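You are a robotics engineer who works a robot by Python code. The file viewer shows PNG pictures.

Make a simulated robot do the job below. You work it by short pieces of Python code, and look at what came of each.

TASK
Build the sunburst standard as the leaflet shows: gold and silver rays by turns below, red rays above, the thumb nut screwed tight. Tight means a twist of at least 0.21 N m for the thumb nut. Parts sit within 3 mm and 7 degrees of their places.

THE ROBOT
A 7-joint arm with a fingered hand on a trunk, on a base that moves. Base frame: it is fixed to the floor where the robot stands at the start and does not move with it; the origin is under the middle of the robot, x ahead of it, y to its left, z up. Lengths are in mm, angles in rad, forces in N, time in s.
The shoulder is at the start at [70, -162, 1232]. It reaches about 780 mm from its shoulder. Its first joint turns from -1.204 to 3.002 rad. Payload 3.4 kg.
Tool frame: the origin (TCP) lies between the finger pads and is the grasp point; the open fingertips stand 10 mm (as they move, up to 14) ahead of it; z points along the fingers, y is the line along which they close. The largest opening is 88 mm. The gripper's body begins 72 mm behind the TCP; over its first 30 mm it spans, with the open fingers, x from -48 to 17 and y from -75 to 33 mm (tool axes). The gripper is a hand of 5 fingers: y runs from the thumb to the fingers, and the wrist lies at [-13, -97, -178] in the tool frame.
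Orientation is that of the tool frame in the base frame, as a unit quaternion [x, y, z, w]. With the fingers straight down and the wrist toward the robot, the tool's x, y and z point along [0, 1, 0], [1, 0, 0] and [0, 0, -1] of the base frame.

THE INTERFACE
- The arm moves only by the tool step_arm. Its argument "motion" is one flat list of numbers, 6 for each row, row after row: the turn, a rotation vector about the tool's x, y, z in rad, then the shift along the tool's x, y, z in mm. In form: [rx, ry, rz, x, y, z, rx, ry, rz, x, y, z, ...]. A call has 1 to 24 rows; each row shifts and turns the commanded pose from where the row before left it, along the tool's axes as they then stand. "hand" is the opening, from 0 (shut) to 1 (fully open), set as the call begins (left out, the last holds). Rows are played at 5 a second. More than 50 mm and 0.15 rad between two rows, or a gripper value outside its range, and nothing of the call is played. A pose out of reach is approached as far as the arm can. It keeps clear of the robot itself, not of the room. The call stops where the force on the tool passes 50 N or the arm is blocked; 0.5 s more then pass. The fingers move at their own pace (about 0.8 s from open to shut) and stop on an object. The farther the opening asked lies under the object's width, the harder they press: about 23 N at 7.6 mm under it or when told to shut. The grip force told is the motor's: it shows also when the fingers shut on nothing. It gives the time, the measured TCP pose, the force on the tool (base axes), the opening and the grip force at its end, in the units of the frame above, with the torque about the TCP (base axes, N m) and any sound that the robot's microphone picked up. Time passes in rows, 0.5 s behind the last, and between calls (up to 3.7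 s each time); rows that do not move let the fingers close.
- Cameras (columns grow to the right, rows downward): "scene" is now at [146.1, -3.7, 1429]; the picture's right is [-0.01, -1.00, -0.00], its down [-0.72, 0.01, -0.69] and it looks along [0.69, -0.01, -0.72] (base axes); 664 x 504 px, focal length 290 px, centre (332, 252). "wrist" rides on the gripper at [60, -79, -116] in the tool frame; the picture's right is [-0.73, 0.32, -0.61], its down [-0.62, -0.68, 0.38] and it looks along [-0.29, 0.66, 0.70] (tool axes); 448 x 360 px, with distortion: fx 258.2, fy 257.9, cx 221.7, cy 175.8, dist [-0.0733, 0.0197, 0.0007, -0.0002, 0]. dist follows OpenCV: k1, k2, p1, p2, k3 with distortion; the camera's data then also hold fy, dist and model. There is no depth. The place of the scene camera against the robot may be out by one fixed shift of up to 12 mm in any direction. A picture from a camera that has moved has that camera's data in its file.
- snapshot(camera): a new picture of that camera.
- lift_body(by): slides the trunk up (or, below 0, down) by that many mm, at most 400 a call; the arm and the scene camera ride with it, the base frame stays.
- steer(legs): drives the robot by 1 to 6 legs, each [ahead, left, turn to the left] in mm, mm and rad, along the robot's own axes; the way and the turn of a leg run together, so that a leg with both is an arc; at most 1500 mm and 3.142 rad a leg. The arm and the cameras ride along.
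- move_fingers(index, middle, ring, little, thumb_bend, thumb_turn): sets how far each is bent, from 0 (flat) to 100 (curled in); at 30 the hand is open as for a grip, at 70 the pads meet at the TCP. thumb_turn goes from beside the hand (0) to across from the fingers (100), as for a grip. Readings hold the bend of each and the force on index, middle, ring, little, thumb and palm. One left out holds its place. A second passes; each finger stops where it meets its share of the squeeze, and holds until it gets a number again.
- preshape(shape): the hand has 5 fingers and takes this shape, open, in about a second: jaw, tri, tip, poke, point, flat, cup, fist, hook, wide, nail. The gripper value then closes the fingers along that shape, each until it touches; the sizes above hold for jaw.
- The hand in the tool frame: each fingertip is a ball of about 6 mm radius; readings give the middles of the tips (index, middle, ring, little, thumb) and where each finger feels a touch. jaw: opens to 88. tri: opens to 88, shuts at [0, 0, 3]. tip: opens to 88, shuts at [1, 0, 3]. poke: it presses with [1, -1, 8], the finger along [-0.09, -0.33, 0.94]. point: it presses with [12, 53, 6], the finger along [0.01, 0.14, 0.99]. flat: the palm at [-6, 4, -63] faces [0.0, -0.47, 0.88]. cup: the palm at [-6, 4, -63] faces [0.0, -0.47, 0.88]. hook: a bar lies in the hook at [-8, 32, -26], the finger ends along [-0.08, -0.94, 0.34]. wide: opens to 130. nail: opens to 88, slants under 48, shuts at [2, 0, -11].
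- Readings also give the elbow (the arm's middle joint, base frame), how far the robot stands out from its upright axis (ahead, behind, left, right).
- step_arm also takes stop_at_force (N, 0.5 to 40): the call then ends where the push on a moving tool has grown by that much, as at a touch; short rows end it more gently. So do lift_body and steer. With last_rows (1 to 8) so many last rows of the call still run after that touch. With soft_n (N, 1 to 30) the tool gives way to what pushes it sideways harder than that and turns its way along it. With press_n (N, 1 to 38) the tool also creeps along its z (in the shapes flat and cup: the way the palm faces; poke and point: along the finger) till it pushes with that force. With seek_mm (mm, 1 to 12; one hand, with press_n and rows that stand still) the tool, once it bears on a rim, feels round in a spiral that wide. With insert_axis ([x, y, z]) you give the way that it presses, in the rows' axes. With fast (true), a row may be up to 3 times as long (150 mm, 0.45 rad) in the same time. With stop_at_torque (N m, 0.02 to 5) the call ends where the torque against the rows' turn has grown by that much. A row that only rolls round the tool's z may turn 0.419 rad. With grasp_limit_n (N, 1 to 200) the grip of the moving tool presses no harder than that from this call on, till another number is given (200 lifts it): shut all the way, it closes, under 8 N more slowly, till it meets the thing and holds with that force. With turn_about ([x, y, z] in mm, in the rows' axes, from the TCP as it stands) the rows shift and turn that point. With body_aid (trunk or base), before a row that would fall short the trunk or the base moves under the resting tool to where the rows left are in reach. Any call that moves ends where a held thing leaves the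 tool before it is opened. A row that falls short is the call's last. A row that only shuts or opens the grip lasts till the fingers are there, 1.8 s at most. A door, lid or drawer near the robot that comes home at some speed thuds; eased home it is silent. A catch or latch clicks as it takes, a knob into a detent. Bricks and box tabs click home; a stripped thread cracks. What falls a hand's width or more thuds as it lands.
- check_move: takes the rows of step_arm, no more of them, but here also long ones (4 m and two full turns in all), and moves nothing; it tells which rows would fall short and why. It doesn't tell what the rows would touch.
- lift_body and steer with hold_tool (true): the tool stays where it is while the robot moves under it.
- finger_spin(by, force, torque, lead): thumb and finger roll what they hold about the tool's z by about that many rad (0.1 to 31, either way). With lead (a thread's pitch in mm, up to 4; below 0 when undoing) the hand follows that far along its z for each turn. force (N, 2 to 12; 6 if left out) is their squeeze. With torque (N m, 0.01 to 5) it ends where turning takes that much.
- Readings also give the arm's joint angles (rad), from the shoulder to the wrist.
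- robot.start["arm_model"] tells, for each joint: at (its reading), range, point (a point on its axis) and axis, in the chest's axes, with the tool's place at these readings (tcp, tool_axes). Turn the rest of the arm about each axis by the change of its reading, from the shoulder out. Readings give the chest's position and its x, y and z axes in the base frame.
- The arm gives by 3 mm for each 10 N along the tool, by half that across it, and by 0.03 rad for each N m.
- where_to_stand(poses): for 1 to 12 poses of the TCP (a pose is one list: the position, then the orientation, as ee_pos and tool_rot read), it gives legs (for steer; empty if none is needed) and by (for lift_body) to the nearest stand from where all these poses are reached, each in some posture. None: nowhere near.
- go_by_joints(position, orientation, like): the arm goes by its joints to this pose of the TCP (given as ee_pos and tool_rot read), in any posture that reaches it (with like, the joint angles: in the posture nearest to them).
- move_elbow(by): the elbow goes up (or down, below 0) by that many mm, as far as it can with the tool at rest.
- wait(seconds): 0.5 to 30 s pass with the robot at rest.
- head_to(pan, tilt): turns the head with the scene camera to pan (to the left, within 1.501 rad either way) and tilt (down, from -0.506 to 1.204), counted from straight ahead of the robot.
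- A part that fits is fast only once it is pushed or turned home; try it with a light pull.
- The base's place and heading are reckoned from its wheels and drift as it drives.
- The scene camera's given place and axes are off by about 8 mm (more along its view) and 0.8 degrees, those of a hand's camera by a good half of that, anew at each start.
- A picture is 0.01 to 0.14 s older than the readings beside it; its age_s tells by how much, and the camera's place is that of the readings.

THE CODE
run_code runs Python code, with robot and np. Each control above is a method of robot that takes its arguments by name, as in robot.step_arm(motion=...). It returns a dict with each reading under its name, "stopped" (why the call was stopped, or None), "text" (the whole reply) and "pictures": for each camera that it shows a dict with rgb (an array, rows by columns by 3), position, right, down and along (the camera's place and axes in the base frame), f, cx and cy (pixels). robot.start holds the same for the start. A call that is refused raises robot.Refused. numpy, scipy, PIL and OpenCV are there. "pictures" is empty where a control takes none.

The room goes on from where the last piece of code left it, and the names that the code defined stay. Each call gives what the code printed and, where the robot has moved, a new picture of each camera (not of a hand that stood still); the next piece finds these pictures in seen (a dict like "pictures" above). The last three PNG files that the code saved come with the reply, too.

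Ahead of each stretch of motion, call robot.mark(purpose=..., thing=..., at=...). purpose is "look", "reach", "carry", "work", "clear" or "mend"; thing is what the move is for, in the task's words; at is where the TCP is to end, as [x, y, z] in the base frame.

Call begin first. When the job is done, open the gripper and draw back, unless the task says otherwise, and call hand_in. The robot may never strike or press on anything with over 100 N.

Request:
begin()

```text
The code runs in /workdir/runs/start0.
time: 0.0
ee_pos: [418.7, -351.4, 1097.6]
tool_rot: [0.707, 0.707, 0.001, -0.001]
contact_force: [0.1, 0.1, 0.2]
moment: [0.01, 0.01, 0.02]
width: 87.5
finger_force: 0.1
shape: jaw
bend: [30.0, 30.0, 30.0, 30.0, 30.0, 97.0]
finger forces: [0.1, 0.0, 0.0, 0.0, 0.0, 0.1]
fingertips: [[5.2, 49.0, 2.7], [-8.6, 50.9, 3.2], [-22.7, 49.8, 0.1], [-35.8, 48.2, -16.2], [0.6, -49.4, 0.7]]
joint angles: [-0.213, 2.555, -0.45, 2.143, 0.616, 0.005, 1.803]
elbow: [147.1, -342.7, 1470.8]
trunk travel left (down, up): [-718.0, 222.0]
robot x, y, heading: [-2.3, 3.3, 0.001]
stands out: [483.0, 261.0, 261.0, 425.0]
chest position: [0.2, -3.5, 1232.2]
chest axes: [[1.0, 0.0, -0.0002], [0.0, 1.0, 0.002], [0.0002, -0.002, 1.0]]
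head pan, tilt: [-0.009, 0.808]
at 0 s; pictures: scene, wrist
```

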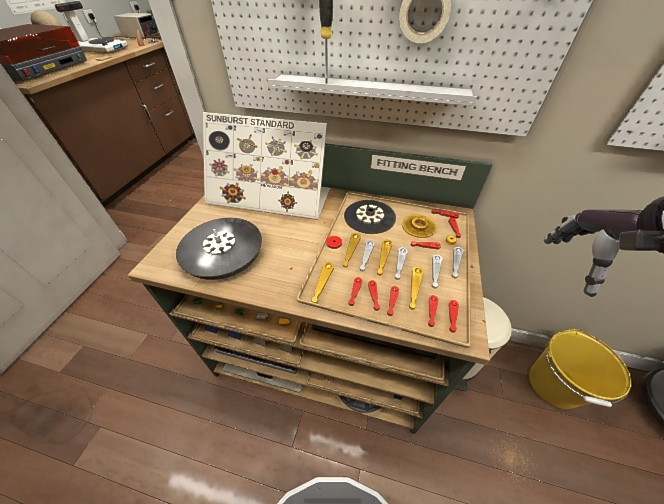

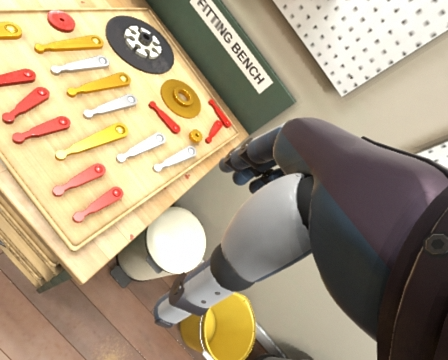

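```python
import numpy as np, cv2
from PIL import Image
s=robot.start
print(s.keys())
for k,v in s['pictures'].items():
    print(k,{a:(b if a!='rgb' else b.shape) for a,b in v.items()})
print(s['arm_model'])
def crop(img,box,z,name):
    x0,y0,x1,y1=box
    im=Image.fromarray(np.asarray(img)[y0:y1,x0:x1]).resize(((x1-x0)*z,(y1-y0)*z),Image.LANCZOS)
    im.save(name)
im=s['pictures']['scene']['rgb']
crop(im,(195,105,335,225),8,'a.png')
crop(im,(290,185,490,355),6,'b.png')
crop(im,(165,205,275,290),8,'c.png')
```

```text
dict_keys(['stopped', 'text', 'time', 'ee_pos', 'tool_rot', 'contact_force', 'moment', 'width', 'finger_force', 'shape', 'bend', 'finger forces', 'fingertips', 'joint angles', 'elbow', 'trunk travel left (down, up)', 'robot x, y, heading', 'stands out', 'chest position', 'chest axes', 'head pan, tilt', 'pictures', 'arm_model'])
scene {'position': array([ 146.1,   -3.7, 1429. ]), 'right': array([-0.0094, -1.    , -0.002 ]), 'down': array([-0.7235,  0.0082, -0.6903]), 'along': array([ 0.6903, -0.0051, -0.7235]), 'f': 290.5, 'cx': 332.0, 'cy': 252.0, 'age_s': 0.028, 'rgb': (504, 664, 3)}
wrist {'position': array([ 342.2, -291.7, 1213.1]), 'right': array([ 0.3224, -0.7268,  0.6065]), 'down': array([-0.6812, -0.6231, -0.3845]), 'along': array([ 0.6573, -0.2892, -0.6959]), 'f': 258.2, 'cx': 221.7, 'cy': 175.8, 'fy': 257.9, 'dist': array([-0.0733,  0.0197,  0.0007, -0.0002,  0.    ]), 'model': 'radial', 'age_s': 0.041, 'rgb': (360, 448, 3)}
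{'at': [-0.21241, 2.55603, -0.44977, 2.14239, 0.61662, 0.00541, 1.80275], 'range': [[-1.15192, 2.96706], [-0.40143, 2.56563], [-2.56563, 2.56563], [0.03491, 2.51327], [-2.86234, 2.86234], [-1.41372, 1.41372], [-3.00197, 3.00197]], 'point': [[69.7, -92.6, 0.2], [69.7, -159.2, 0.3], [86.0, -210.3, 75.9], [147.6, -339.8, 240.3], [215.0, -359.2, 186.7], [322.0, -360.5, 45.0], [355.1, -360.6, 1.1]], 'axis': [[0.0, -1.0, 0.002], [-0.9776, 0.0004, 0.2106], [0.1755, -0.551, 0.8158], [0.5298, 0.7513, 0.3935], [0.6029, -0.0073, -0.7978], [0.7772, 0.2314, 0.5852], [0.6019, -0.002, -0.7986]], 'slides': [False, False, False, False, False, False, False], 'tcp': [418.9, -348.4, -132.8], 'tool_axes': [[0.0, 1.0, -0.0026], [1.0, 0.0, 0.0001], [0.0001, -0.0026, -1.0]]}
at 0 s; pictures: a.png, b.png, c.png
```

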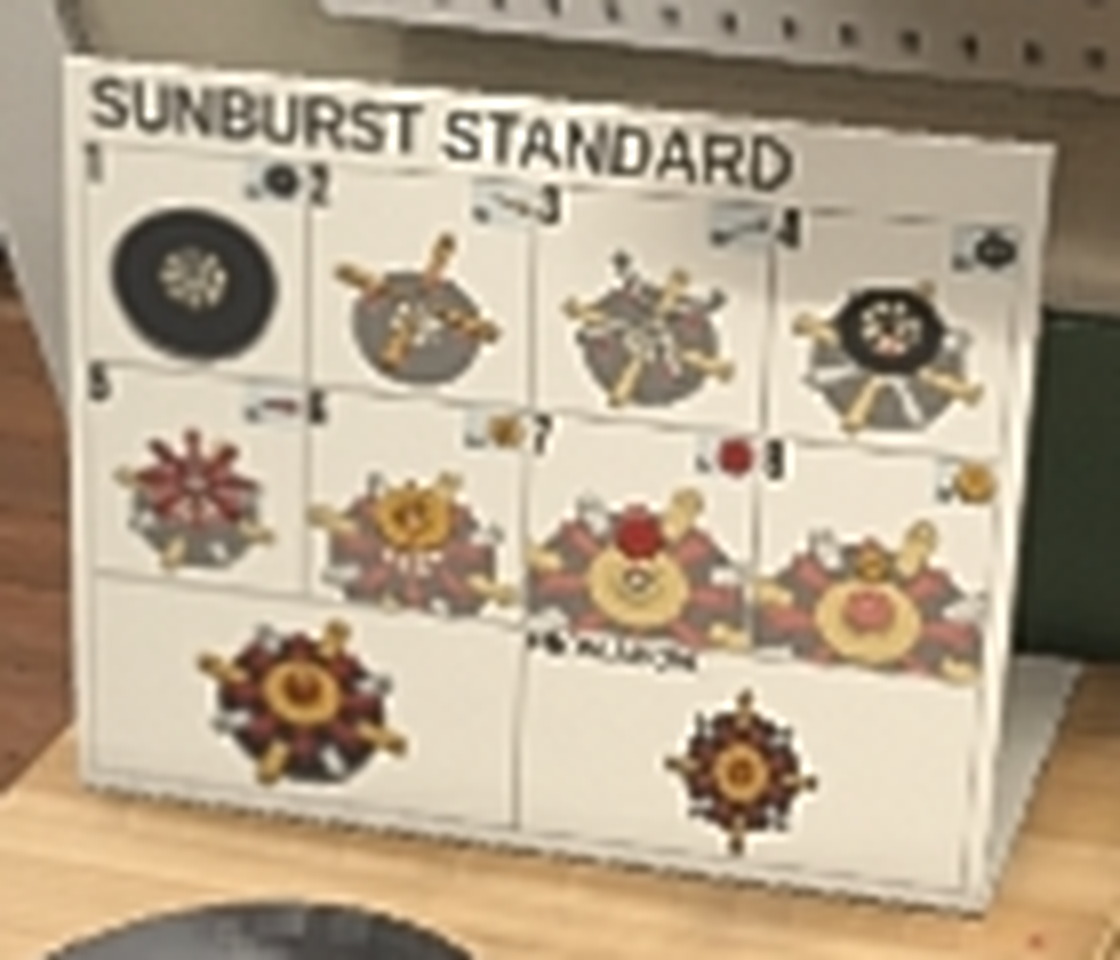

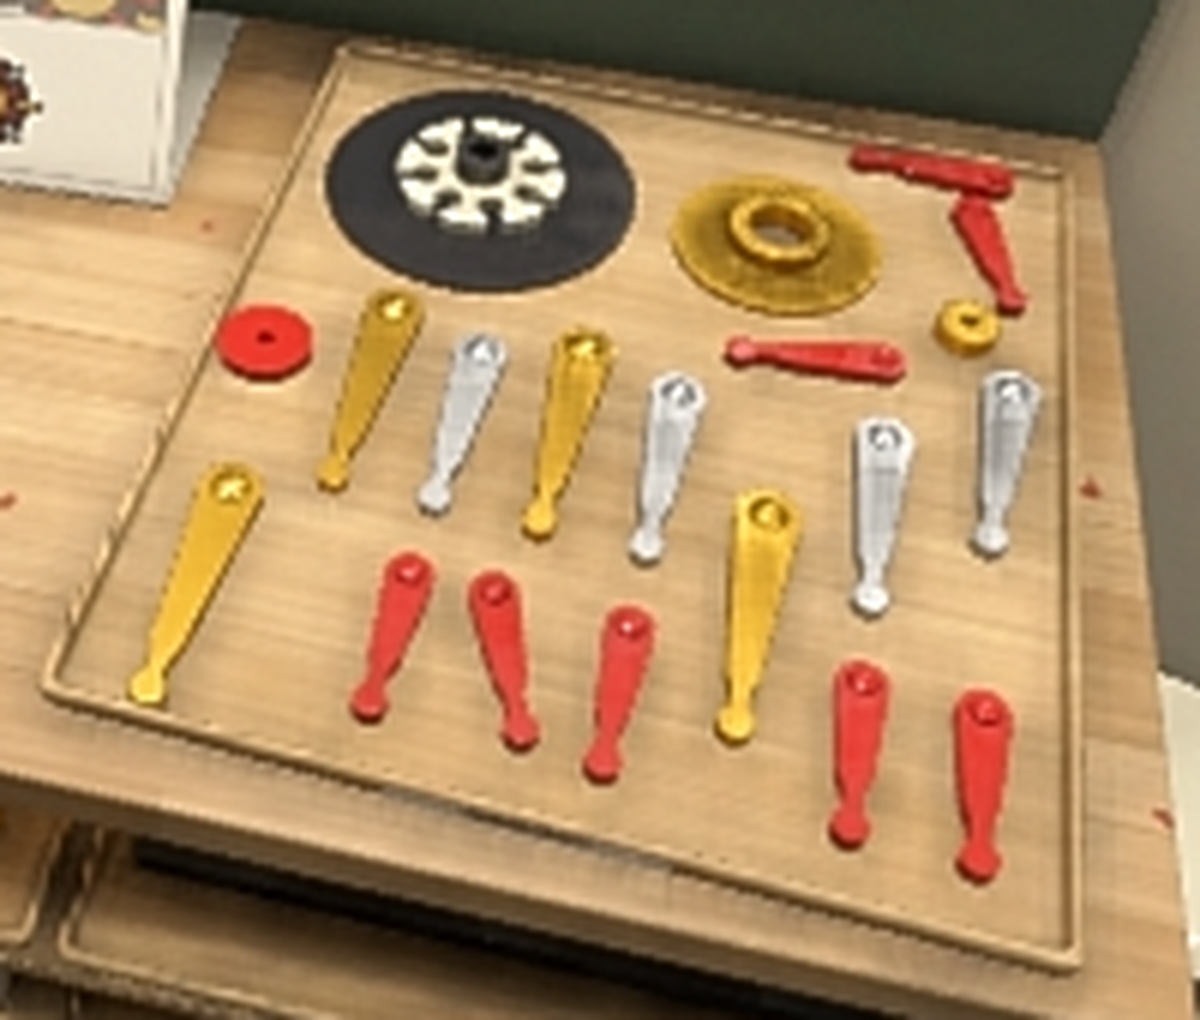

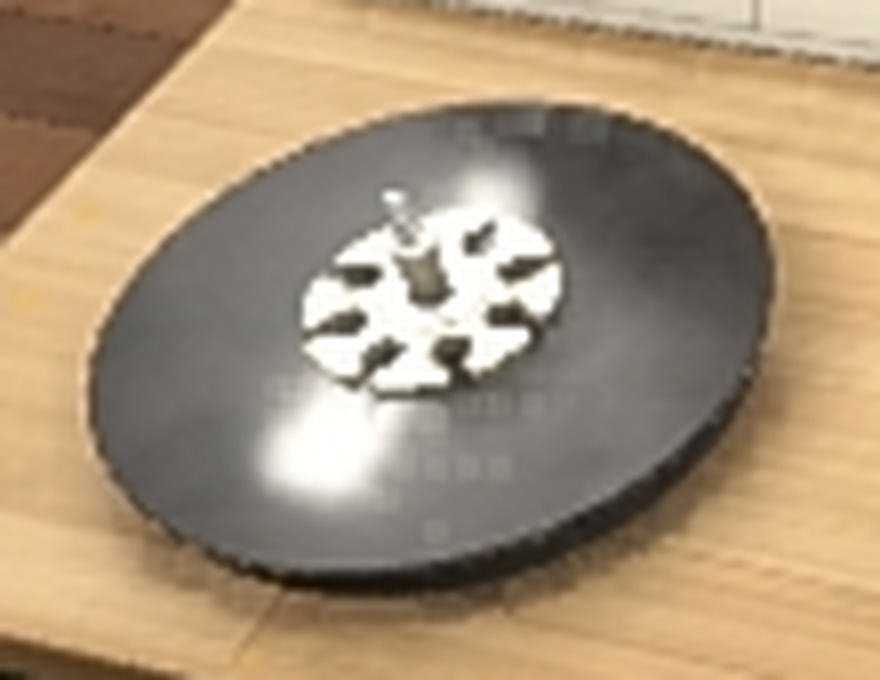

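```python
from scipy.spatial.transform import Rotation as Rot
def ray(cam,uv):
    u,v=uv
    fx=cam['f']; fy=cam.get('fy',fx)
    if cam.get('dist') is not None:
        K=np.array([[fx,0,cam['cx']],[0,fy,cam['cy']],[0,0,1]])
        p=cv2.undistortPoints(np.array([[[u,v]]],float),K,np.array(cam['dist'],float))[0,0]
        x,y=p
    else:
        x,y=(u-cam['cx'])/fx,(v-cam['cy'])/fy
    d=np.array(cam['right'])*x+np.array(cam['down'])*y+np.array(cam['along'])
    return np.array(cam['position'],float),d/np.linalg.norm(d)
def proj(cam,P):
    P=np.atleast_2d(P)-np.array(cam['position'])
    x=P@np.array(cam['right']);y=P@np.array(cam['down']);z=P@np.array(cam['along'])
    x=x/z;y=y/z
    if cam.get('dist') is not None:
        k1,k2,p1,p2,k3=cam['dist']; r2=x*x+y*y
        f=1+k1*r2+k2*r2**2+k3*r2**3
        x,y=x*f+2*p1*x*y+p2*(r2+2*x*x), y*f+p1*(r2+2*y*y)+2*p2*x*y
    return np.stack([cam['cx']+cam['f']*x,cam['cy']+cam.get('fy',cam['f'])*y],-1)
def onz(cam,uv,z):
    o,d=ray(cam,uv); return o+d*(z-o[2])/d[2]
def tri(*obs):
    A=np.zeros((3,3));b=np.zeros(3);rs=[]
    for cam,uv in obs:
        o,d=ray(cam,uv);M=np.eye(3)-np.outer(d,d);A+=M;b+=M@o;rs.append((o,M))
    P=np.linalg.solve(A,b)
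    return P,[float(np.linalg.norm(M@(P-o))) for o,M in rs]
S0=s['pictures']['scene'];W0=s['pictures']['wrist']
crop(W0['rgb'],(0,0,260,290),4,'a.png')
np.set_printoptions(precision=1,suppress=True)
print(tri((S0,(290+265/6,185+338/6)),(W0,(61,20))))
print(tri((S0,(290+968/6,185+320/6)),(W0,(196,135))))
print(tri((S0,(290+978/6,185+860/6)),(W0,(78,217))))
print(tri((S0,(290+1075/6,185+965/6)),(W0,(74,250))))
```

```text
(array([766.1, -14.8, 814.6]), [7.495937870737506, 7.495937870737449])
(array([ 751.8, -356.8,  835.9]), [8.235794211101467, 8.23579421110136])
(array([ 471.5, -282.4,  829.1]), [3.267660730499228, 3.2676607304991356])
(array([ 432. , -306.1,  826.5]), [1.68112244554451, 1.6811224455445042])
at 0 s; pictures: a.png
```

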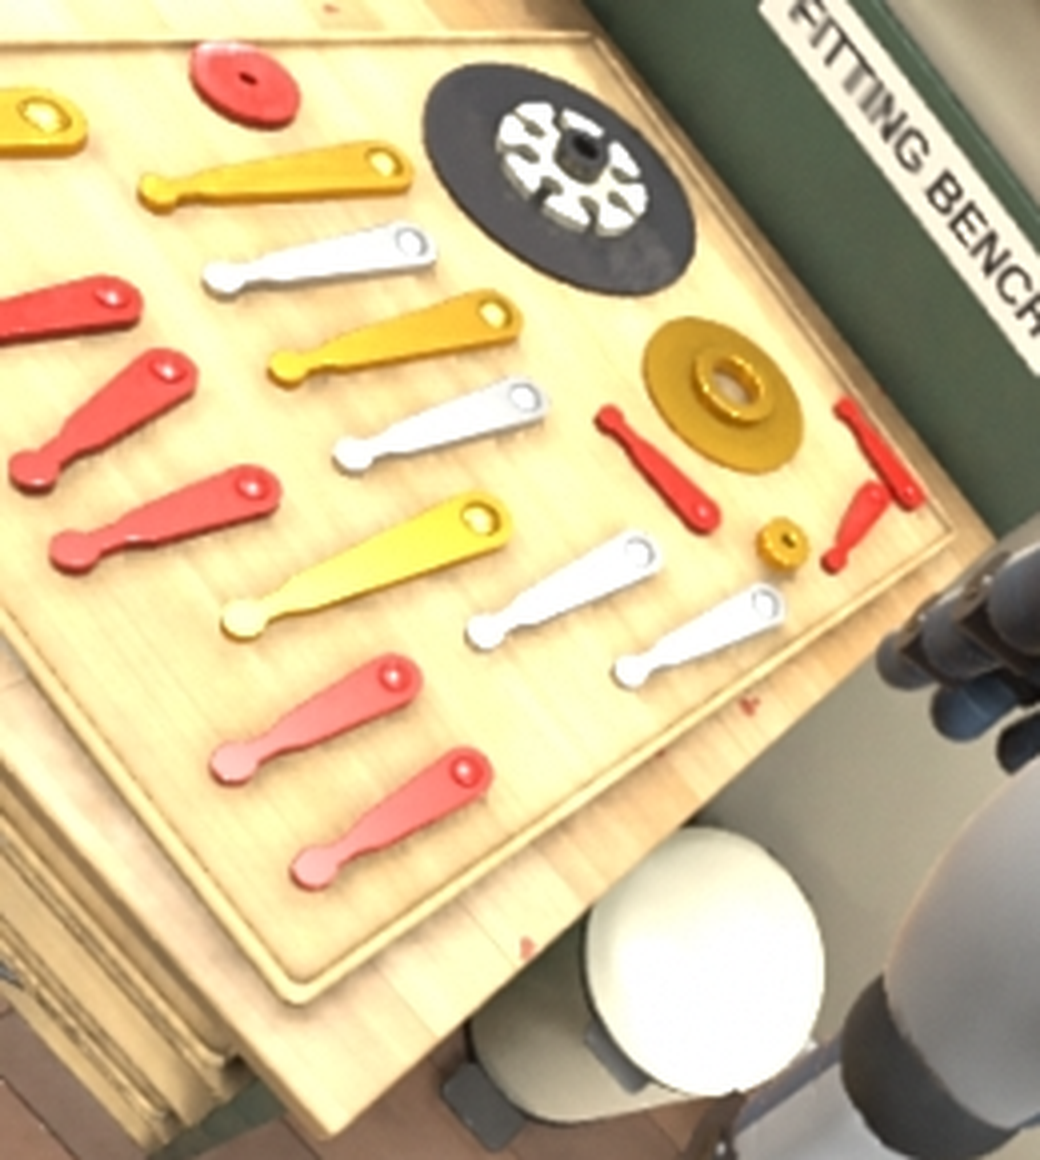

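```python
pts={'bench FL':(128,277),'bench FR':(489,361),'bench BR':(473,208),'base c':(219,247),'base L':(176,254),'base R':(262,241),'leaf BL':(205,203),'leaf BR':(318,219),'tray FL':(298,300),'tray FR':(469,346),'tray BR':(468,214),'tray BL':(347,193),'disc':(370,217),'cover':(420,225),'washer':(334,242),'nut':(451,239),'g1 tail':(315,299),'g1 tip':(329,262)}
for k,v in pts.items(): print(k,onz(S0,v,820))
print([m for m in dir(robot) if not m.startswith('_')])
```

```text
bench FL [640.7 540.1 820. ]
bench FR [ 402.3 -339.6  820. ]
bench BR [ 927.4 -486.8  820. ]
base c [751.3 325.1 820. ]
base L [724.3 441.8 820. ]
base R [775.3 202.1 820. ]
leaf BL [966.3 429.  820. ]
leaf BR [875.9  36.1 820. ]
tray FL [562.   78.7 820. ]
tray FR [ 436.4 -308.3  820. ]
tray BR [ 895.7 -459.2  820. ]
tray BL [1019.6  -64.7  820. ]
disc [ 884.1 -133.8  820. ]
cover [ 842.5 -288.7  820. ]
washer [768.5 -14.4 820. ]
nut [ 777.4 -368.3  820. ]
g1 tail [564.6  36.2 820. ]
g1 tip [688.5   0.8 820. ]
['Refused', 'start']
at 0 s; pictures: none, as the robot has not moved
```

```python
AM=s['arm_model']
Q0=np.array(AM['at']);RNG=np.array(AM['range']);PT=np.array(AM['point']);AX=np.array(AM['axis']);AX=AX/np.linalg.norm(AX,axis=1)[:,None]
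TCP0=np.array(AM['tcp']);TA0=np.array(AM['tool_axes']).T
u_,_,vt_=np.linalg.svd(TA0);TA0=u_@vt_
def rod(a,t):
    K=np.array([[0,-a[2],a[1]],[a[2],0,-a[0]],[-a[1],a[0],0]]);return np.eye(3)+np.sin(t)*K+(1-np.cos(t))*K@K
def fk(q,full=False):
    R=np.eye(3);t=np.zeros(3);ps=[];axs=[]
    for i in range(7):
        p=R@PT[i]+t;a=R@AX[i];ps.append(p);axs.append(a)
        Ri=rod(a,q[i]-Q0[i]);R=Ri@R;t=Ri@(t-p)+p
    P=R@TCP0+t
    return (P,R@TA0,np.array(ps),np.array(axs)) if full else (P,R@TA0)
def Rdown(psi):
    # tool y along heading psi, z down
    y=np.array([np.cos(psi),np.sin(psi),0]);z=np.array([0,0,-1.]);return np.stack([np.cross(y,z),y,z],1)
print(Rdown(0))
SH=PT[1].copy()
P,R,ps,axs=fk(Q0,True);print(P,R,ps)
# elbow/wrist centres
print(np.linalg.norm(ps[3]-ps[1]),np.linalg.norm(ps[5]-ps[3]),TA0.T@(ps[5]-P),TA0.T@axs[6])
for q4 in [0.035,0.2,0.4,0.6,1,1.5,2,2.5]:
    q=Q0.copy();q[3]=q4;_,_,ps,_=fk(q,True);print(q4,np.linalg.norm(ps[5]-ps[1]))
q=np.zeros(7);P,R,ps,axs=fk(q,True);print(ps,axs)
```

```text
[[-0.  1.  0.]
 [ 1.  0.  0.]
 [ 0.  0. -1.]]
[ 418.9 -348.4 -132.8] [[ 0.  1.  0.]
 [ 1.  0. -0.]
 [-0.  0. -1.]] [[  69.7  -92.6    0.2]
 [  69.7 -159.2    0.3]
 [  86.  -210.3   75.9]
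 [ 147.6 -339.8  240.3]
 [ 215.  -359.2  186.7]
 [ 322.  -360.5   45. ]
 [ 355.1 -360.6    1.1]]
310.29787301881396 262.651746615171 [ -12.6  -96.9 -177.8] [0.  0.6 0.8]
0.035 571.0004899787332
0.2 572.9495938663036
0.4 570.1239030671007
0.6 561.6420076324042
1 528.1131960998351
1.5 457.12822425446984
2 358.2327395519705
2.5 238.20029749351158
[[  69.7  -92.6    0.2]
 [  69.7 -159.2    0.3]
 [  69.8 -159.4  -92.4]
 [  98.3 -159.8 -308.7]
 [  69.8 -160.  -392.2]
 [  69.8 -160.3 -569.8]
 [  69.9 -160.4 -624.8]] [[ 0. -1.  0.]
 [-1. -0. -0.]
 [ 0. -0. -1.]
 [ 0. -1.  0.]
 [ 0. -0. -1.]
 [ 0. -1.  0.]
 [ 0. -0. -1.]]
at 0 s; pictures: none, as the robot has not moved
```

```python
Pz,Rz0,psz,_=fk(np.zeros(7),True)
WT=np.array([-12.6,-96.9,-177.8])
SH=np.array([69.7,-159.2,0.3]);E0=psz[3]-SH;F0=psz[5]-psz[3];E0[1]=0;F0[1]=0
def Ry(t):c,s_=np.cos(t),np.sin(t);return np.array([[c,0,s_],[0,1,0],[-s_,0,c]])
def Rzz(t):c,s_=np.cos(t),np.sin(t);return np.array([[c,-s_,0],[s_,c,0],[0,0,1]])
q4s=np.linspace(0.2,2.51,400);d4=np.array([np.linalg.norm(E0+Ry(-t)@F0) for t in q4s])
def ik_all(P,R,n=72):
    """P,R in chest frame. returns array of joint solutions with margins and elbow"""
    W=P+R@WT;v=W-SH;d=np.linalg.norm(v)
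    if d>d4[0] or d<d4[-1]: return np.zeros((0,7)),np.zeros(0),np.zeros((0,3))
    q4=np.interp(-d,-d4,q4s);w0=E0+Ry(-q4)@F0;w0/=np.linalg.norm(w0);vn=v/d
    A=Rot.align_vectors([vn],[w0])[0]
    R3=Rot.from_rotvec(np.outer(np.linspace(-np.pi,np.pi,n,endpoint=False),vn))*A
    e=R3.as_euler('YXZ');el=R3.apply(E0)+SH
    Rw=Rot.from_matrix(Ry(q4))*R3.inv()*Rot.from_matrix(R@Rz0.T)
    w=Rw.as_euler('ZYZ')
    out=[];els=[]
    wrap=lambda a:(a+np.pi)%(2*np.pi)-np.pi
    for e_ in (e,np.stack([e[:,0]+np.pi,np.pi-e[:,1],e[:,2]+np.pi],1)):
        for w_ in (w,np.stack([w[:,0]+np.pi,-w[:,1],w[:,2]+np.pi],1)):
            out.append(wrap(np.concatenate([-e_,np.full((n,1),q4),-w_],1)));els.append(el)
    q=np.concatenate(out);els=np.concatenate(els)
    m=np.minimum(q-RNG[:,0],RNG[:,1]-q).min(1)
    ok=m>0
    return q[ok],m[ok],els[ok]
import warnings;warnings.filterwarnings('ignore')
q,m,el=ik_all(TCP0,TA0,360);i=np.argmin(np.abs(q-Q0).sum(1));np.set_printoptions(precision=2,suppress=True);print(q[i],Q0,fk(q[i])[0])
# bench frame: u,v ; heading h relative to bench normal
def yawrange(stand,P,psis):
    u,v,h,zc=stand;Rb=Rzz(h);out=''
    for psi in psis:
        q,m,el=ik_all(Rb.T@(np.array(P)-[u,v,zc]),Rb.T@Rdown(np.radians(psi)),36)
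        ok=(el[:,2]+zc>950) if len(q) else []
        mm=m[ok].max() if np.any(ok) else 0
        out+='#' if mm>0.25 else ('+' if mm>0.08 else '.')
    return out
psis=np.arange(-180,180,15)
tg={'base':(640,510,840),'g near':(590,165,825),'g2':(715,125,825),'sil R':(750,-165,825),'red R':(570,-145,825),'disc':(888,102,840),'cover':(889,-58,830),'redfar':(960,-130,825)}
for st in [(190,330,0,1232),(190,330,0,1130),(190,300,0.5,1180),(190,250,0.8,1180),(190,200,1.0,1130)]:
    print(st)
    for k,P in tg.items(): print('  %-7s'%k,yawrange(st,P,psis))
print('          -180  -90   0     90')
```

```text
[-0.21  2.56 -0.45  2.14  0.4   0.01  2.02] [-0.21  2.56 -0.45  2.14  0.62  0.01  1.8 ] [ 418.8  -348.28 -132.28]
(190, 330, 0, 1232)
  base    ............+#######+...
  g near  +++++......+###########+
  g2      ......++++#########+....
  sil R   .......#####............
  red R   .################+......
  disc    ........................
  cover   ........................
  redfar  ........................
(190, 330, 0, 1130)
  base    ............+########+..
  g near  ...........++++#######++
  g2      ........++#########+....
  sil R   .....#########..........
  red R   +################+......
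  disc    .........#####..........
  cover   ........................
  redfar  ........................
(190, 300, 0.5, 1180)
  base    ..........++++#########+
  g near  ++++.........+++######++
  g2      .++###++++##########++..
  sil R   ....###########.........
  red R   ##################+....+
  disc    ......+#########........
  cover   ........#####...........
  redfar  ........................
(190, 250, 0.8, 1180)
  base    +..........+++##########
  g near  ####+++++......++#######
  g2      +++##################+..
  sil R   ...+###########.........
  red R   #############++++++..++#
  disc    .....+###########.......
  cover   ......########..........
  redfar  ........................
(190, 200, 1.0, 1130)
  base    +...........+++########+
  g near  #####++..........++#####
  g2      ##########+++##########+
  sil R   ..+#############........
  red R   ##########+++++..++++++#
  disc    .....+############......
  cover   .....+#########.........
  redfar  ........................
          -180  -90   0     90
at 0 s; pictures: none, as the robot has not moved
```

```python
hb=np.radians(-15.2);RB=Rzz(hb)
def bench(P):return RB.T@P
sl=[(480,238),(520,268),(510,315),(452,350),(380,352),(343,322),(358,273)]
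Ps=np.array([bench(onz(S0,(165+x/8-.5,205+y/8-.5),845)) for x,y in sl]);print(Ps)
A=np.c_[2*Ps[:,:2],np.ones(7)];c=np.linalg.lstsq(A,(Ps[:,:2]**2).sum(1),rcond=None)[0];print(c[:2],np.sqrt(c[2]+c[:2]@c[:2]))
print(np.degrees(np.arctan2(Ps[:,1]-c[1],Ps[:,0]-c[0])))
raysb={'G1':((148,686),(232,485)),'G2':((333,470),(395,308)),'G3':((540,518),(585,345)),'G4':((735,720),(768,512)),
'S1':((435,493),(480,350)),'S2':((646,542),(678,392)),'S3':((871,596),(885,437)),'S4':((990,537),(1012,388)),
'R1':((368,700),(410,570)),'R2':((520,728),(495,590)),'R3':((603,762),(630,625)),'R4':((849,827),(862,682)),'R5':((978,860),(985,710)),'R6':((742,350),(882,358)),'R7':((865,158),(992,178)),'R8':((1012,298),(972,212))}
RY={}
for k,(a,b) in raysb.items():
    a,b=[bench(onz(S0,(290+x/6-.5,185+y/6-.5),830)) for x,y in (a,b)]
    RY[k]=(a,b,np.arctan2(*(b-a)[1::-1]));print(k,a,b,round(np.linalg.norm(b-a)),round(np.degrees(RY[k][2])))
```

```text
[[671.07 502.56 845.  ]
 [660.24 480.4  845.  ]
 [637.3  471.96 845.  ]
 [616.32 483.14 845.  ]
 [609.06 507.18 845.  ]
 [619.13 527.87 845.  ]
 [643.04 536.21 845.  ]]
[639.92 504.17] 31.58925786323727
[  -2.97  -49.48  -94.66 -138.29  174.43  131.26   84.44]
G1 [528.81 182.68 830.  ] [643.27 177.9  830.  ] 115 -2
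G2 [663.71 135.45 830.  ] [777.28 129.56 830.  ] 114 -3
G3 [659.04  39.48 830.  ] [774.67  34.01 830.  ] 116 -3
G4 [572.88 -52.22 830.  ] [688.23 -58.92 830.  ] 116 -3
S1 [661.77  87.62 830.  ] [758.27  83.3  830.  ] 97 -3
S2 [657.07  -7.79 830.  ] [753.71 -13.07 830.  ] 97 -3
S3 [ 651.35 -104.39  830.  ] [ 748.46 -109.11  830.  ] 97 -3
S4 [ 698.2  -154.75  830.  ] [ 796.56 -167.55  830.  ] 99 -7
R1 [544.9   93.59 830.  ] [615.45  90.02 830.  ] 71 -3
R2 [547.18  31.42 830.  ] [613.92  52.44 830.  ] 70 17
R3 [539.72  -2.87 830.  ] [609.86  -5.9  830.  ] 70 -2
R4 [534.56 -98.1  830.  ] [ 604.79 -101.56  830.  ] 70 -3
R5 [ 532.45 -145.85  830.  ] [ 603.33 -150.21  830.  ] 71 -4
R6 [790.46 -40.76 830.  ] [ 801.93 -107.08  830.  ] 67 -80
R7 [959.89 -96.05 830.  ] [ 959.32 -162.91  830.  ] 67 -90
R8 [ 862.53 -169.87  830.  ] [ 927.04 -151.83  830.  ] 67 16
at 0 s; pictures: none, as the robot has not moved
```

```python
def marg(stand,P,psi,zmin=1000):
    u,v,h,zc=stand;Rb=Rzz(h)
    Pc=Rb.T@(np.array(P)-[u,v,zc]);Rc=Rb.T@Rdown(psi)
    q,m,el=ik_all(Pc,Rc,36)
    if not len(q):return 0
    ok=(el[:,2]+zc>zmin)&(q[:,1]>0.15)
    d=np.linalg.norm(Pc+Rc@WT-SH)
    return min(m[ok].max(),(572-d)/80) if ok.any() else 0
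def table(st,show=True):
    r={}
    for k in range(8):
        th=np.radians(-4+45*k);P=[640+85*np.cos(th),504+85*np.sin(th),850]
        r['s%d'%k]=(marg(st,P,th+np.pi/2),marg(st,P,th-np.pi/2))
    for k,(a,b,th) in RY.items():
        P=a*.4+b*.6
        r[k]=(marg(st,P,th+np.pi/2),marg(st,P,th-np.pi/2))
    return r
import itertools,time
res=[];t0=time.time()
for v0,h,zc in itertools.product([150,200,250,300,350],[0,0.35,0.7,1.05,1.4],[1130,1230,1330]):
    r=table((190,v0,h,zc))
    sc=min(max(r['s%d'%k]) for k in range(8))
    res.append((round(sc,2),v0,h,zc,''.join('-AB2'[(r[k][0]>.15)+2*(r[k][1]>.15)] for k in r)))
res.sort(reverse=True)
for x in res[:25]:print(x[:4],x[4][:8],x[4][8:12],x[4][12:16],x[4][16:])
print(time.time()-t0)
```

```text
(np.float64(0.38), 350, 1.4, 1330) 22222B22 2BBB B--- BBBB----
(np.float64(0.29), 350, 1.4, 1130) 222AABB2 BBBB B-B- BBBBB---
(np.float64(0.26), 300, 1.4, 1330) 22222BB2 2BBB BB-- 2BBBB---
(np.float64(0.24), 350, 1.05, 1330) A222BBB2 2BBB BB-- 2BBBB---
(np.float64(0.23), 300, 1.4, 1130) 222AABB2 -2BB BBB- BBBBB---
(np.float64(0.22), 300, 1.4, 1230) 2AABBBB2 BBBB BBB- B-BBB---
(np.float64(0.22), 250, 1.4, 1230) 2AABBBBA 2BBB BBB- BBBBB---
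(np.float64(0.21), 250, 1.4, 1330) A2B22BBA 2BBB BBB- 22BBB---
(np.float64(0.2), 300, 1.05, 1330) A2BB2BBA 22BB BBB- 222BB---
(np.float64(0.2), 300, 0.7, 1230) AABBBBBA AA2B 22BB A22BBA--
(np.float64(0.19), 350, 1.4, 1230) 2AA2BBB2 BBBB BB-- BBBBB---
(np.float64(0.19), 350, 1.05, 1230) AAA2BBBA 22BB BBB- BBB-B---
(np.float64(0.19), 300, 1.05, 1230) AAABBBBA 22BB 2BB- 22BB----
(np.float64(0.18), 250, 1.05, 1230) AABBBBBA A222 2BBB 22BBBA--
(np.float64(0.18), 200, 1.05, 1230) AABBBBBA A22B 22BB 222BBA--
(np.float64(0.18), 150, 1.4, 1230) AABBBBBA 22BB 2BBB 2BBBBA--
(np.float64(0.16), 350, 0.7, 1230) AABBBBBA A2BB 2BB- 222BB---
(np.float64(0.16), 350, 0.7, 1130) AABBBBBA A22B 2BBB 222BBA--
(np.float64(0.16), 200, 1.4, 1330) ABBB222A 22BB 2BB- 222BB---
(np.float64(0.15), 250, 1.4, 1130) 2ABBA2B2 A22B BBBB -BBBBA--
(np.float64(0.14), 300, 0.7, 1130) AA-BBBBA 2222 22BB AA22BA--
(np.float64(0.14), 150, 1.05, 1130) A--BBBBA 2222 222B AAA22A-B
(np.float64(0.12), 200, 1.4, 1230) AA-BBBBA 22BB BBBB BBBBBA--
(np.float64(0.11), 250, 1.05, 1130) AA-BBBBA A222 22BB AA2BBA--
(np.float64(0.1), 250, 1.05, 1330) A-BBBBBA 22BB 2BB- 222BB---
3.7171809673309326
at 0 s; pictures: none, as the robot has not moved
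```

```python
crop(S0['rgb'],(110,260,520,504),3,'a.png')
for k,(uv,z) in {'footR':((413,432),0),'footL':((217,377),0),'FL':((128,277),820),'FR':((489,361),820),'FL2':((128,277),830),'FR2':((489,361),830),'basefront':((332,478),300)}.items(): print(k,bench(onz(S0,uv,z)),onz(S0,uv,z))
```

```text
footR [ 519.28 -221.26    0.  ] [ 443.1  -349.66    0.  ]
footL [514.62 708.56   0.  ] [682.4  548.84   0.  ]
FL [476.63 689.19 820.  ] [640.65 540.11 820.  ]
FR [ 477.24 -222.22  820.  ] [ 402.28 -339.58  820.  ]
FL2 [471.14 678.44 830.  ] [632.53 531.18 830.  ]
FR2 [ 471.73 -218.    830.  ] [ 398.07 -334.06  830.  ]
basefront [251.81  65.77 300.  ] [260.24  -2.55 300.  ]
at 0 s; pictures: a.png
```

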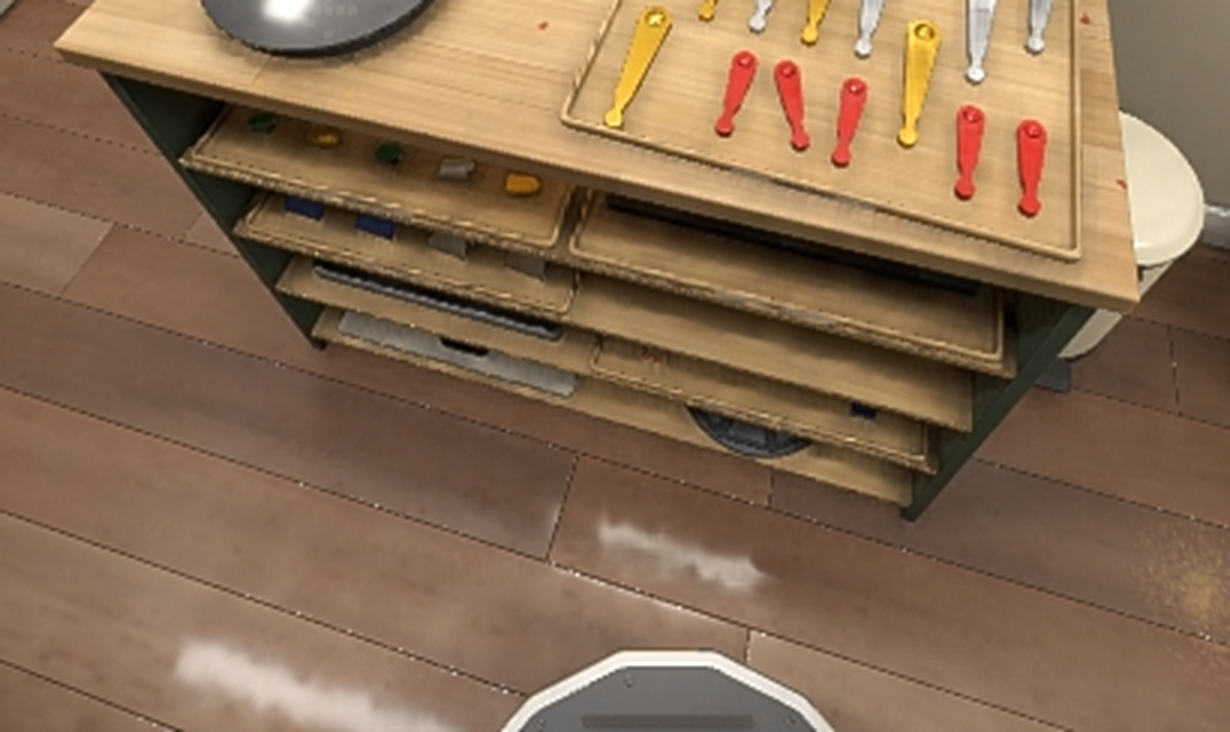

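```python
res=[]
def best_assign(r):
    # returns bottleneck margin for gold(0,2,4,6) and silver(1,3,5,7)
    out=[]
    for names,slots in ((['G1','G2','G3','G4'],[0,2,4,6]),(['S1','S2','S3','S4'],[1,3,5,7])):
        b=(-1,None)
        for pm in itertools.permutations(slots):
            v=[max((min(r[n][g],r['s%d'%k][g]),'AB'[g]) for g in (0,1)) for n,k in zip(names,pm)]
            m=min(x[0] for x in v)
            if m>b[0]:b=(round(float(m),2),[n+x[1]+str(k) for n,x,k in zip(names,v,pm)])
        out.append(b)
    return out
for v0,h,zc in itertools.product([180,220,260,300,340],[0.3,0.5,0.7,0.9,1.1],[1150,1190,1232,1270]):
    r=table((215,v0,h,zc));a=best_assign(r)
    res.append((min(a[0][0],a[1][0]),v0,h,zc,a,''.join('-AB2'[(r[k][0]>.15)+2*(r[k][1]>.15)] for k in r)))
res.sort(key=lambda x:-x[0])
for x in res[:14]:print(x[:4],x[4],x[5][:8],x[5][8:12],x[5][12:16],x[5][16:])
```

```text
(0.2, 220, 1.1, 1270) [(0.2, ['G1A0', 'G2B6', 'G3B4', 'G4B2']), (0.22, ['S1A1', 'S2A7', 'S3B3', 'S4B5'])] AABBBBBA A222 22BB 2-2BBA--
(0.18, 260, 1.1, 1190) [(0.21, ['G1A0', 'G2A2', 'G3B4', 'G4B6']), (0.18, ['S1A7', 'S2A1', 'S3B5', 'S4B3'])] AAABBBBA A22B 22BB AABBBA--
(0.17, 180, 1.1, 1232) [(0.17, ['G1A0', 'G2B6', 'G3B4', 'G4B2']), (0.3, ['S1A1', 'S2A7', 'S3B3', 'S4B5'])] AABBBBBA A22B 22BB AA2BBA--
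(0.17, 260, 1.1, 1232) [(0.21, ['G1A2', 'G2A0', 'G3B6', 'G4B4']), (0.17, ['S1A1', 'S2A7', 'S3B3', 'S4B5'])] AAABBBBA A22B 22BB 22BB-A--
(0.16, 220, 1.1, 1232) [(0.16, ['G1A0', 'G2B6', 'G3B4', 'G4B2']), (0.18, ['S1A1', 'S2A7', 'S3B3', 'S4B5'])] AABBBBBA A22B 22BB 22BBBA--
(0.16, 260, 0.9, 1190) [(0.16, ['G1A0', 'G2B2', 'G3B4', 'G4B6']), (0.21, ['S1A7', 'S2A1', 'S3B5', 'S4B3'])] AABBBBBA A222 22BB AA2BBA--
(0.16, 260, 0.9, 1232) [(0.16, ['G1A0', 'G2B2', 'G3B4', 'G4B6']), (0.18, ['S1A1', 'S2A7', 'S3B3', 'S4B5'])] AABBBBBA A222 22BB A22BBA--
(0.16, 260, 0.9, 1270) [(0.16, ['G1A0', 'G2B2', 'G3B4', 'G4B6']), (0.25, ['S1A7', 'S2A1', 'S3B5', 'S4B3'])] AABBBBBA A222 22BB AABBBA--
(0.16, 340, 0.7, 1190) [(0.19, ['G1A2', 'G2A0', 'G3B6', 'G4B4']), (0.16, ['S1A7', 'S2A1', 'S3B5', 'S4B3'])] AAABBBBA A22B 22BB 222BBA--
(0.15, 260, 0.9, 1150) [(0.15, ['G1A0', 'G2B6', 'G3B4', 'G4B2']), (0.22, ['S1A1', 'S2A7', 'S3B3', 'S4B5'])] AABBBBBA A222 22BB AAA2BA--
(0.15, 300, 0.9, 1190) [(0.21, ['G1A2', 'G2B6', 'G3A0', 'G4B4']), (0.15, ['S1A7', 'S2A1', 'S3B5', 'S4B3'])] AAABBBBA 2222 22BB 222BBA--
(0.14, 220, 0.9, 1150) [(0.14, ['G1A0', 'G2B6', 'G3B4', 'G4B2']), (0.29, ['S1A1', 'S2A7', 'S3B3', 'S4B5'])] AA-BBBBA A222 222B AAA22A-B
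(0.14, 220, 0.9, 1190) [(0.14, ['G1A0', 'G2B6', 'G3B4', 'G4B2']), (0.28, ['S1A1', 'S2A7', 'S3B3', 'S4B5'])] AABBBBBA AA22 22BB AA2BBA--
(0.14, 340, 0.7, 1150) [(0.14, ['G1A2', 'G2B6', 'G3B4', 'G4A0']), (0.18, ['S1A7', 'S2A1', 'S3B5', 'S4B3'])] AAAB-BBA A222 22BB AA2BBA--
at 0 s; pictures: none, as the robot has not moved
```

```python
BL=onz(S0,(195+80/8,105+785/8),820);BR=onz(S0,(195+988/8,105+912/8),820);e=(BR-BL)/np.linalg.norm(BR-BL)
def onplane(cam,uv,p,n):
    o,d=ray(cam,uv);return o+d*((p-o)@n)/(d@n)
TL=onplane(S0,(195+65/8,105+57/8),BL,e);TR=onplane(S0,(195+1055/8,105+147/8),BR,e)
for p in (BL,BR,TL,TR):print(bench(p))
# wall: pegboard shelf
nb=RB[:,0]
print('backboard top',bench(onplane(S0,(492,163),RB@np.array([1015,0,0]),nb)))
print('shelf',bench(onplane(S0,(268,84),RB@np.array([960,0,0]),nb)),bench(onplane(S0,(474,100),RB@np.array([960,0,0]),nb)))
def wristcam(P,R):
    return dict(position=P+R@np.array([60,-79,-116.]),right=R@np.array([-0.73,0.32,-0.61]),down=R@np.array([-0.62,-0.68,0.38]),along=R@np.array([-0.29,0.66,0.70]),f=258.2,fy=257.9,cx=221.7,cy=175.8,dist=W0['dist'])
for st in [(215,260,0.9),(180,220,0.8),(150,200,0.7),(150,260,0.7),(150,300,0.6),(150,350,0.5)]:
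    Rb=Rzz(st[2]);P=Rb@np.array([421,-354.7,1097.6])+[st[0],st[1],0];c=wristcam(P,Rb@Rdown(0))
    print(st,P,proj(c,np.array([bench(p) for p in (TL,TR,BR,BL)])).round().tolist())
```

```text
[819.41 666.96 820.  ]
[836.21 262.93 820.  ]
[ 964.08  672.97 1069.5 ]
[ 973.85  268.65 1071.81]
backboard top [1015.   -222.62  990.44]
shelf [ 960.    432.47 1168.44] [ 960.   -107.82 1172.29]
(215, 260, 0.9) [ 754.54  369.3  1097.6 ] [[272.0, 35.0], [377.0, 305.0], [162.0, 339.0], [127.0, 105.0]]
(180, 220, 0.8) [ 727.76  274.89 1097.6 ] [[248.0, -14.0], [350.0, 203.0], [168.0, 263.0], [118.0, 63.0]]
(150, 200, 0.7) [ 700.5   199.93 1097.6 ] [[223.0, -56.0], [327.0, 136.0], [167.0, 209.0], [102.0, 30.0]]
(150, 260, 0.7) [ 700.5   259.93 1097.6 ] [[235.0, -33.0], [345.0, 173.0], [178.0, 242.0], [109.0, 52.0]]
(150, 300, 0.6) [ 697.74  244.97 1097.6 ] [[210.0, -60.0], [332.0, 147.0], [173.0, 226.0], [86.0, 38.0]]
(150, 350, 0.5) [ 689.51  240.56 1097.6 ] [[187.0, -82.0], [322.0, 127.0], [171.0, 215.0], [64.0, 29.0]]
at 0 s; pictures: none, as the robot has not moved
```

```python
LOG=[];PICS=[]
last=s
def rec(r,tag=''):
    global last
    last=r;LOG.append((tag,{k:v for k,v in r.items() if k!='pictures'}))
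    for k,c in (r.get('pictures') or {}).items():
        c=dict(c);c['cam']=k;c['tag']=tag
        for kk in ('ee_pos','tool_rot','joint angles','robot x, y, heading','chest position','chest axes','head pan, tilt','fingertips','width'):
            c[kk]=r.get(kk)
        PICS.append(c)
    return r
rec(s,'start')
def leg_to(x,y,h):
    x0,y0,h0=last['robot x, y, heading'];th=h-h0
    d=Rzz(-(h0+th/2))@np.array([x-x0,y-y0,0])/(np.sinc(th/2/np.pi))
    return [float(d[0]),float(d[1]),float(th)]
p=RB@np.array([165,215,0]);L=leg_to(p[0],p[1],0.78+hb);print(p,L)
robot.mark(purpose='reach',thing='the stand at the bench, for the gold rays',at=[float(x) for x in RB@(Rzz(.78)@np.array([421,-354.7,1097.6])+[165,215,0])])
r=rec(robot.steer(legs=[L]),'drive1');print(r['text'])
```

```text
[215.6  164.22   0.  ] [254.5189592811015, 101.14010070244673, 0.513709953696862]
time: 2.0
ee_pos: [751.3, 63.2, 1098.8]
tool_rot: [0.5, 0.866, 0.002, -0.001]
contact_force: [0.1, -0.2, 0.1]
moment: [0.0, -0.05, 0.04]
width: 87.5
finger_force: 0.2
shape: jaw
bend: [30.0, 30.0, 30.0, 30.0, 30.0, 97.0]
finger forces: [0.0, 0.1, 0.0, 0.0, 0.0, 0.0]
fingertips: [[5.2, 49.0, 2.7], [-8.6, 50.9, 3.2], [-22.7, 49.8, 0.1], [-35.8, 48.2, -16.2], [0.6, -49.4, 0.7]]
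joint angles: [-0.209, 2.555, -0.452, 2.142, 0.616, 0.009, 1.801]
elbow: [511.5, -64.7, 1471.6]
trunk travel left (down, up): [-718.0, 222.0]
robot x, y, heading: [213.8, 161.5, 0.525]
stands out: [481.0, 261.0, 261.0, 427.0]
chest position: [211.9, 155.5, 1232.7]
chest axes: [[0.8654, 0.501, 0.0017], [-0.5011, 0.8654, 0.0028], [-0.0001, -0.0033, 1.0]]
head pan, tilt: [-0.009, 0.808]
at 2 s; pictures: scene, wrist
```

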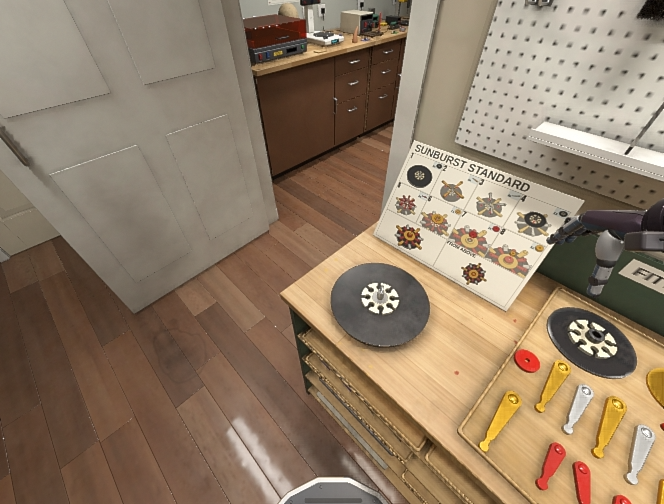

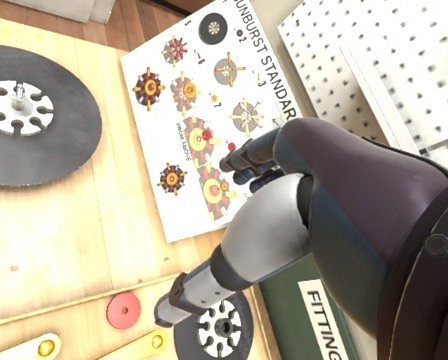

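```python
S1=PICS[-2];W1=PICS[-1];print(S1['cam'],W1['cam'])
def rect(cam,O,ex,ey,w,h,ppm):
    xs=(np.arange(int(w*ppm))+.5)/ppm;ys=(np.arange(int(h*ppm))+.5)/ppm
    X,Y=np.meshgrid(xs,ys);P=O+X[...,None]*ex+Y[...,None]*ey
    uv=proj(cam,P.reshape(-1,3)).reshape(X.shape+(2,)).astype(np.float32)
    return cv2.remap(np.ascontiguousarray(cam['rgb']),uv[...,0],uv[...,1],cv2.INTER_CUBIC)
ey=(BL-TL)/np.linalg.norm(BL-TL)
for c,n in((S1,'a.png'),(W1,'b.png')):
    Image.fromarray(rect(c,TL-e*25-ey*25,e,ey,455,340,3)).save(n)
crop(W1['rgb'],(0,40,110,190),7,'c.png')
```

```text
scene wrist
at 2 s; pictures: a.png, b.png, c.png
```

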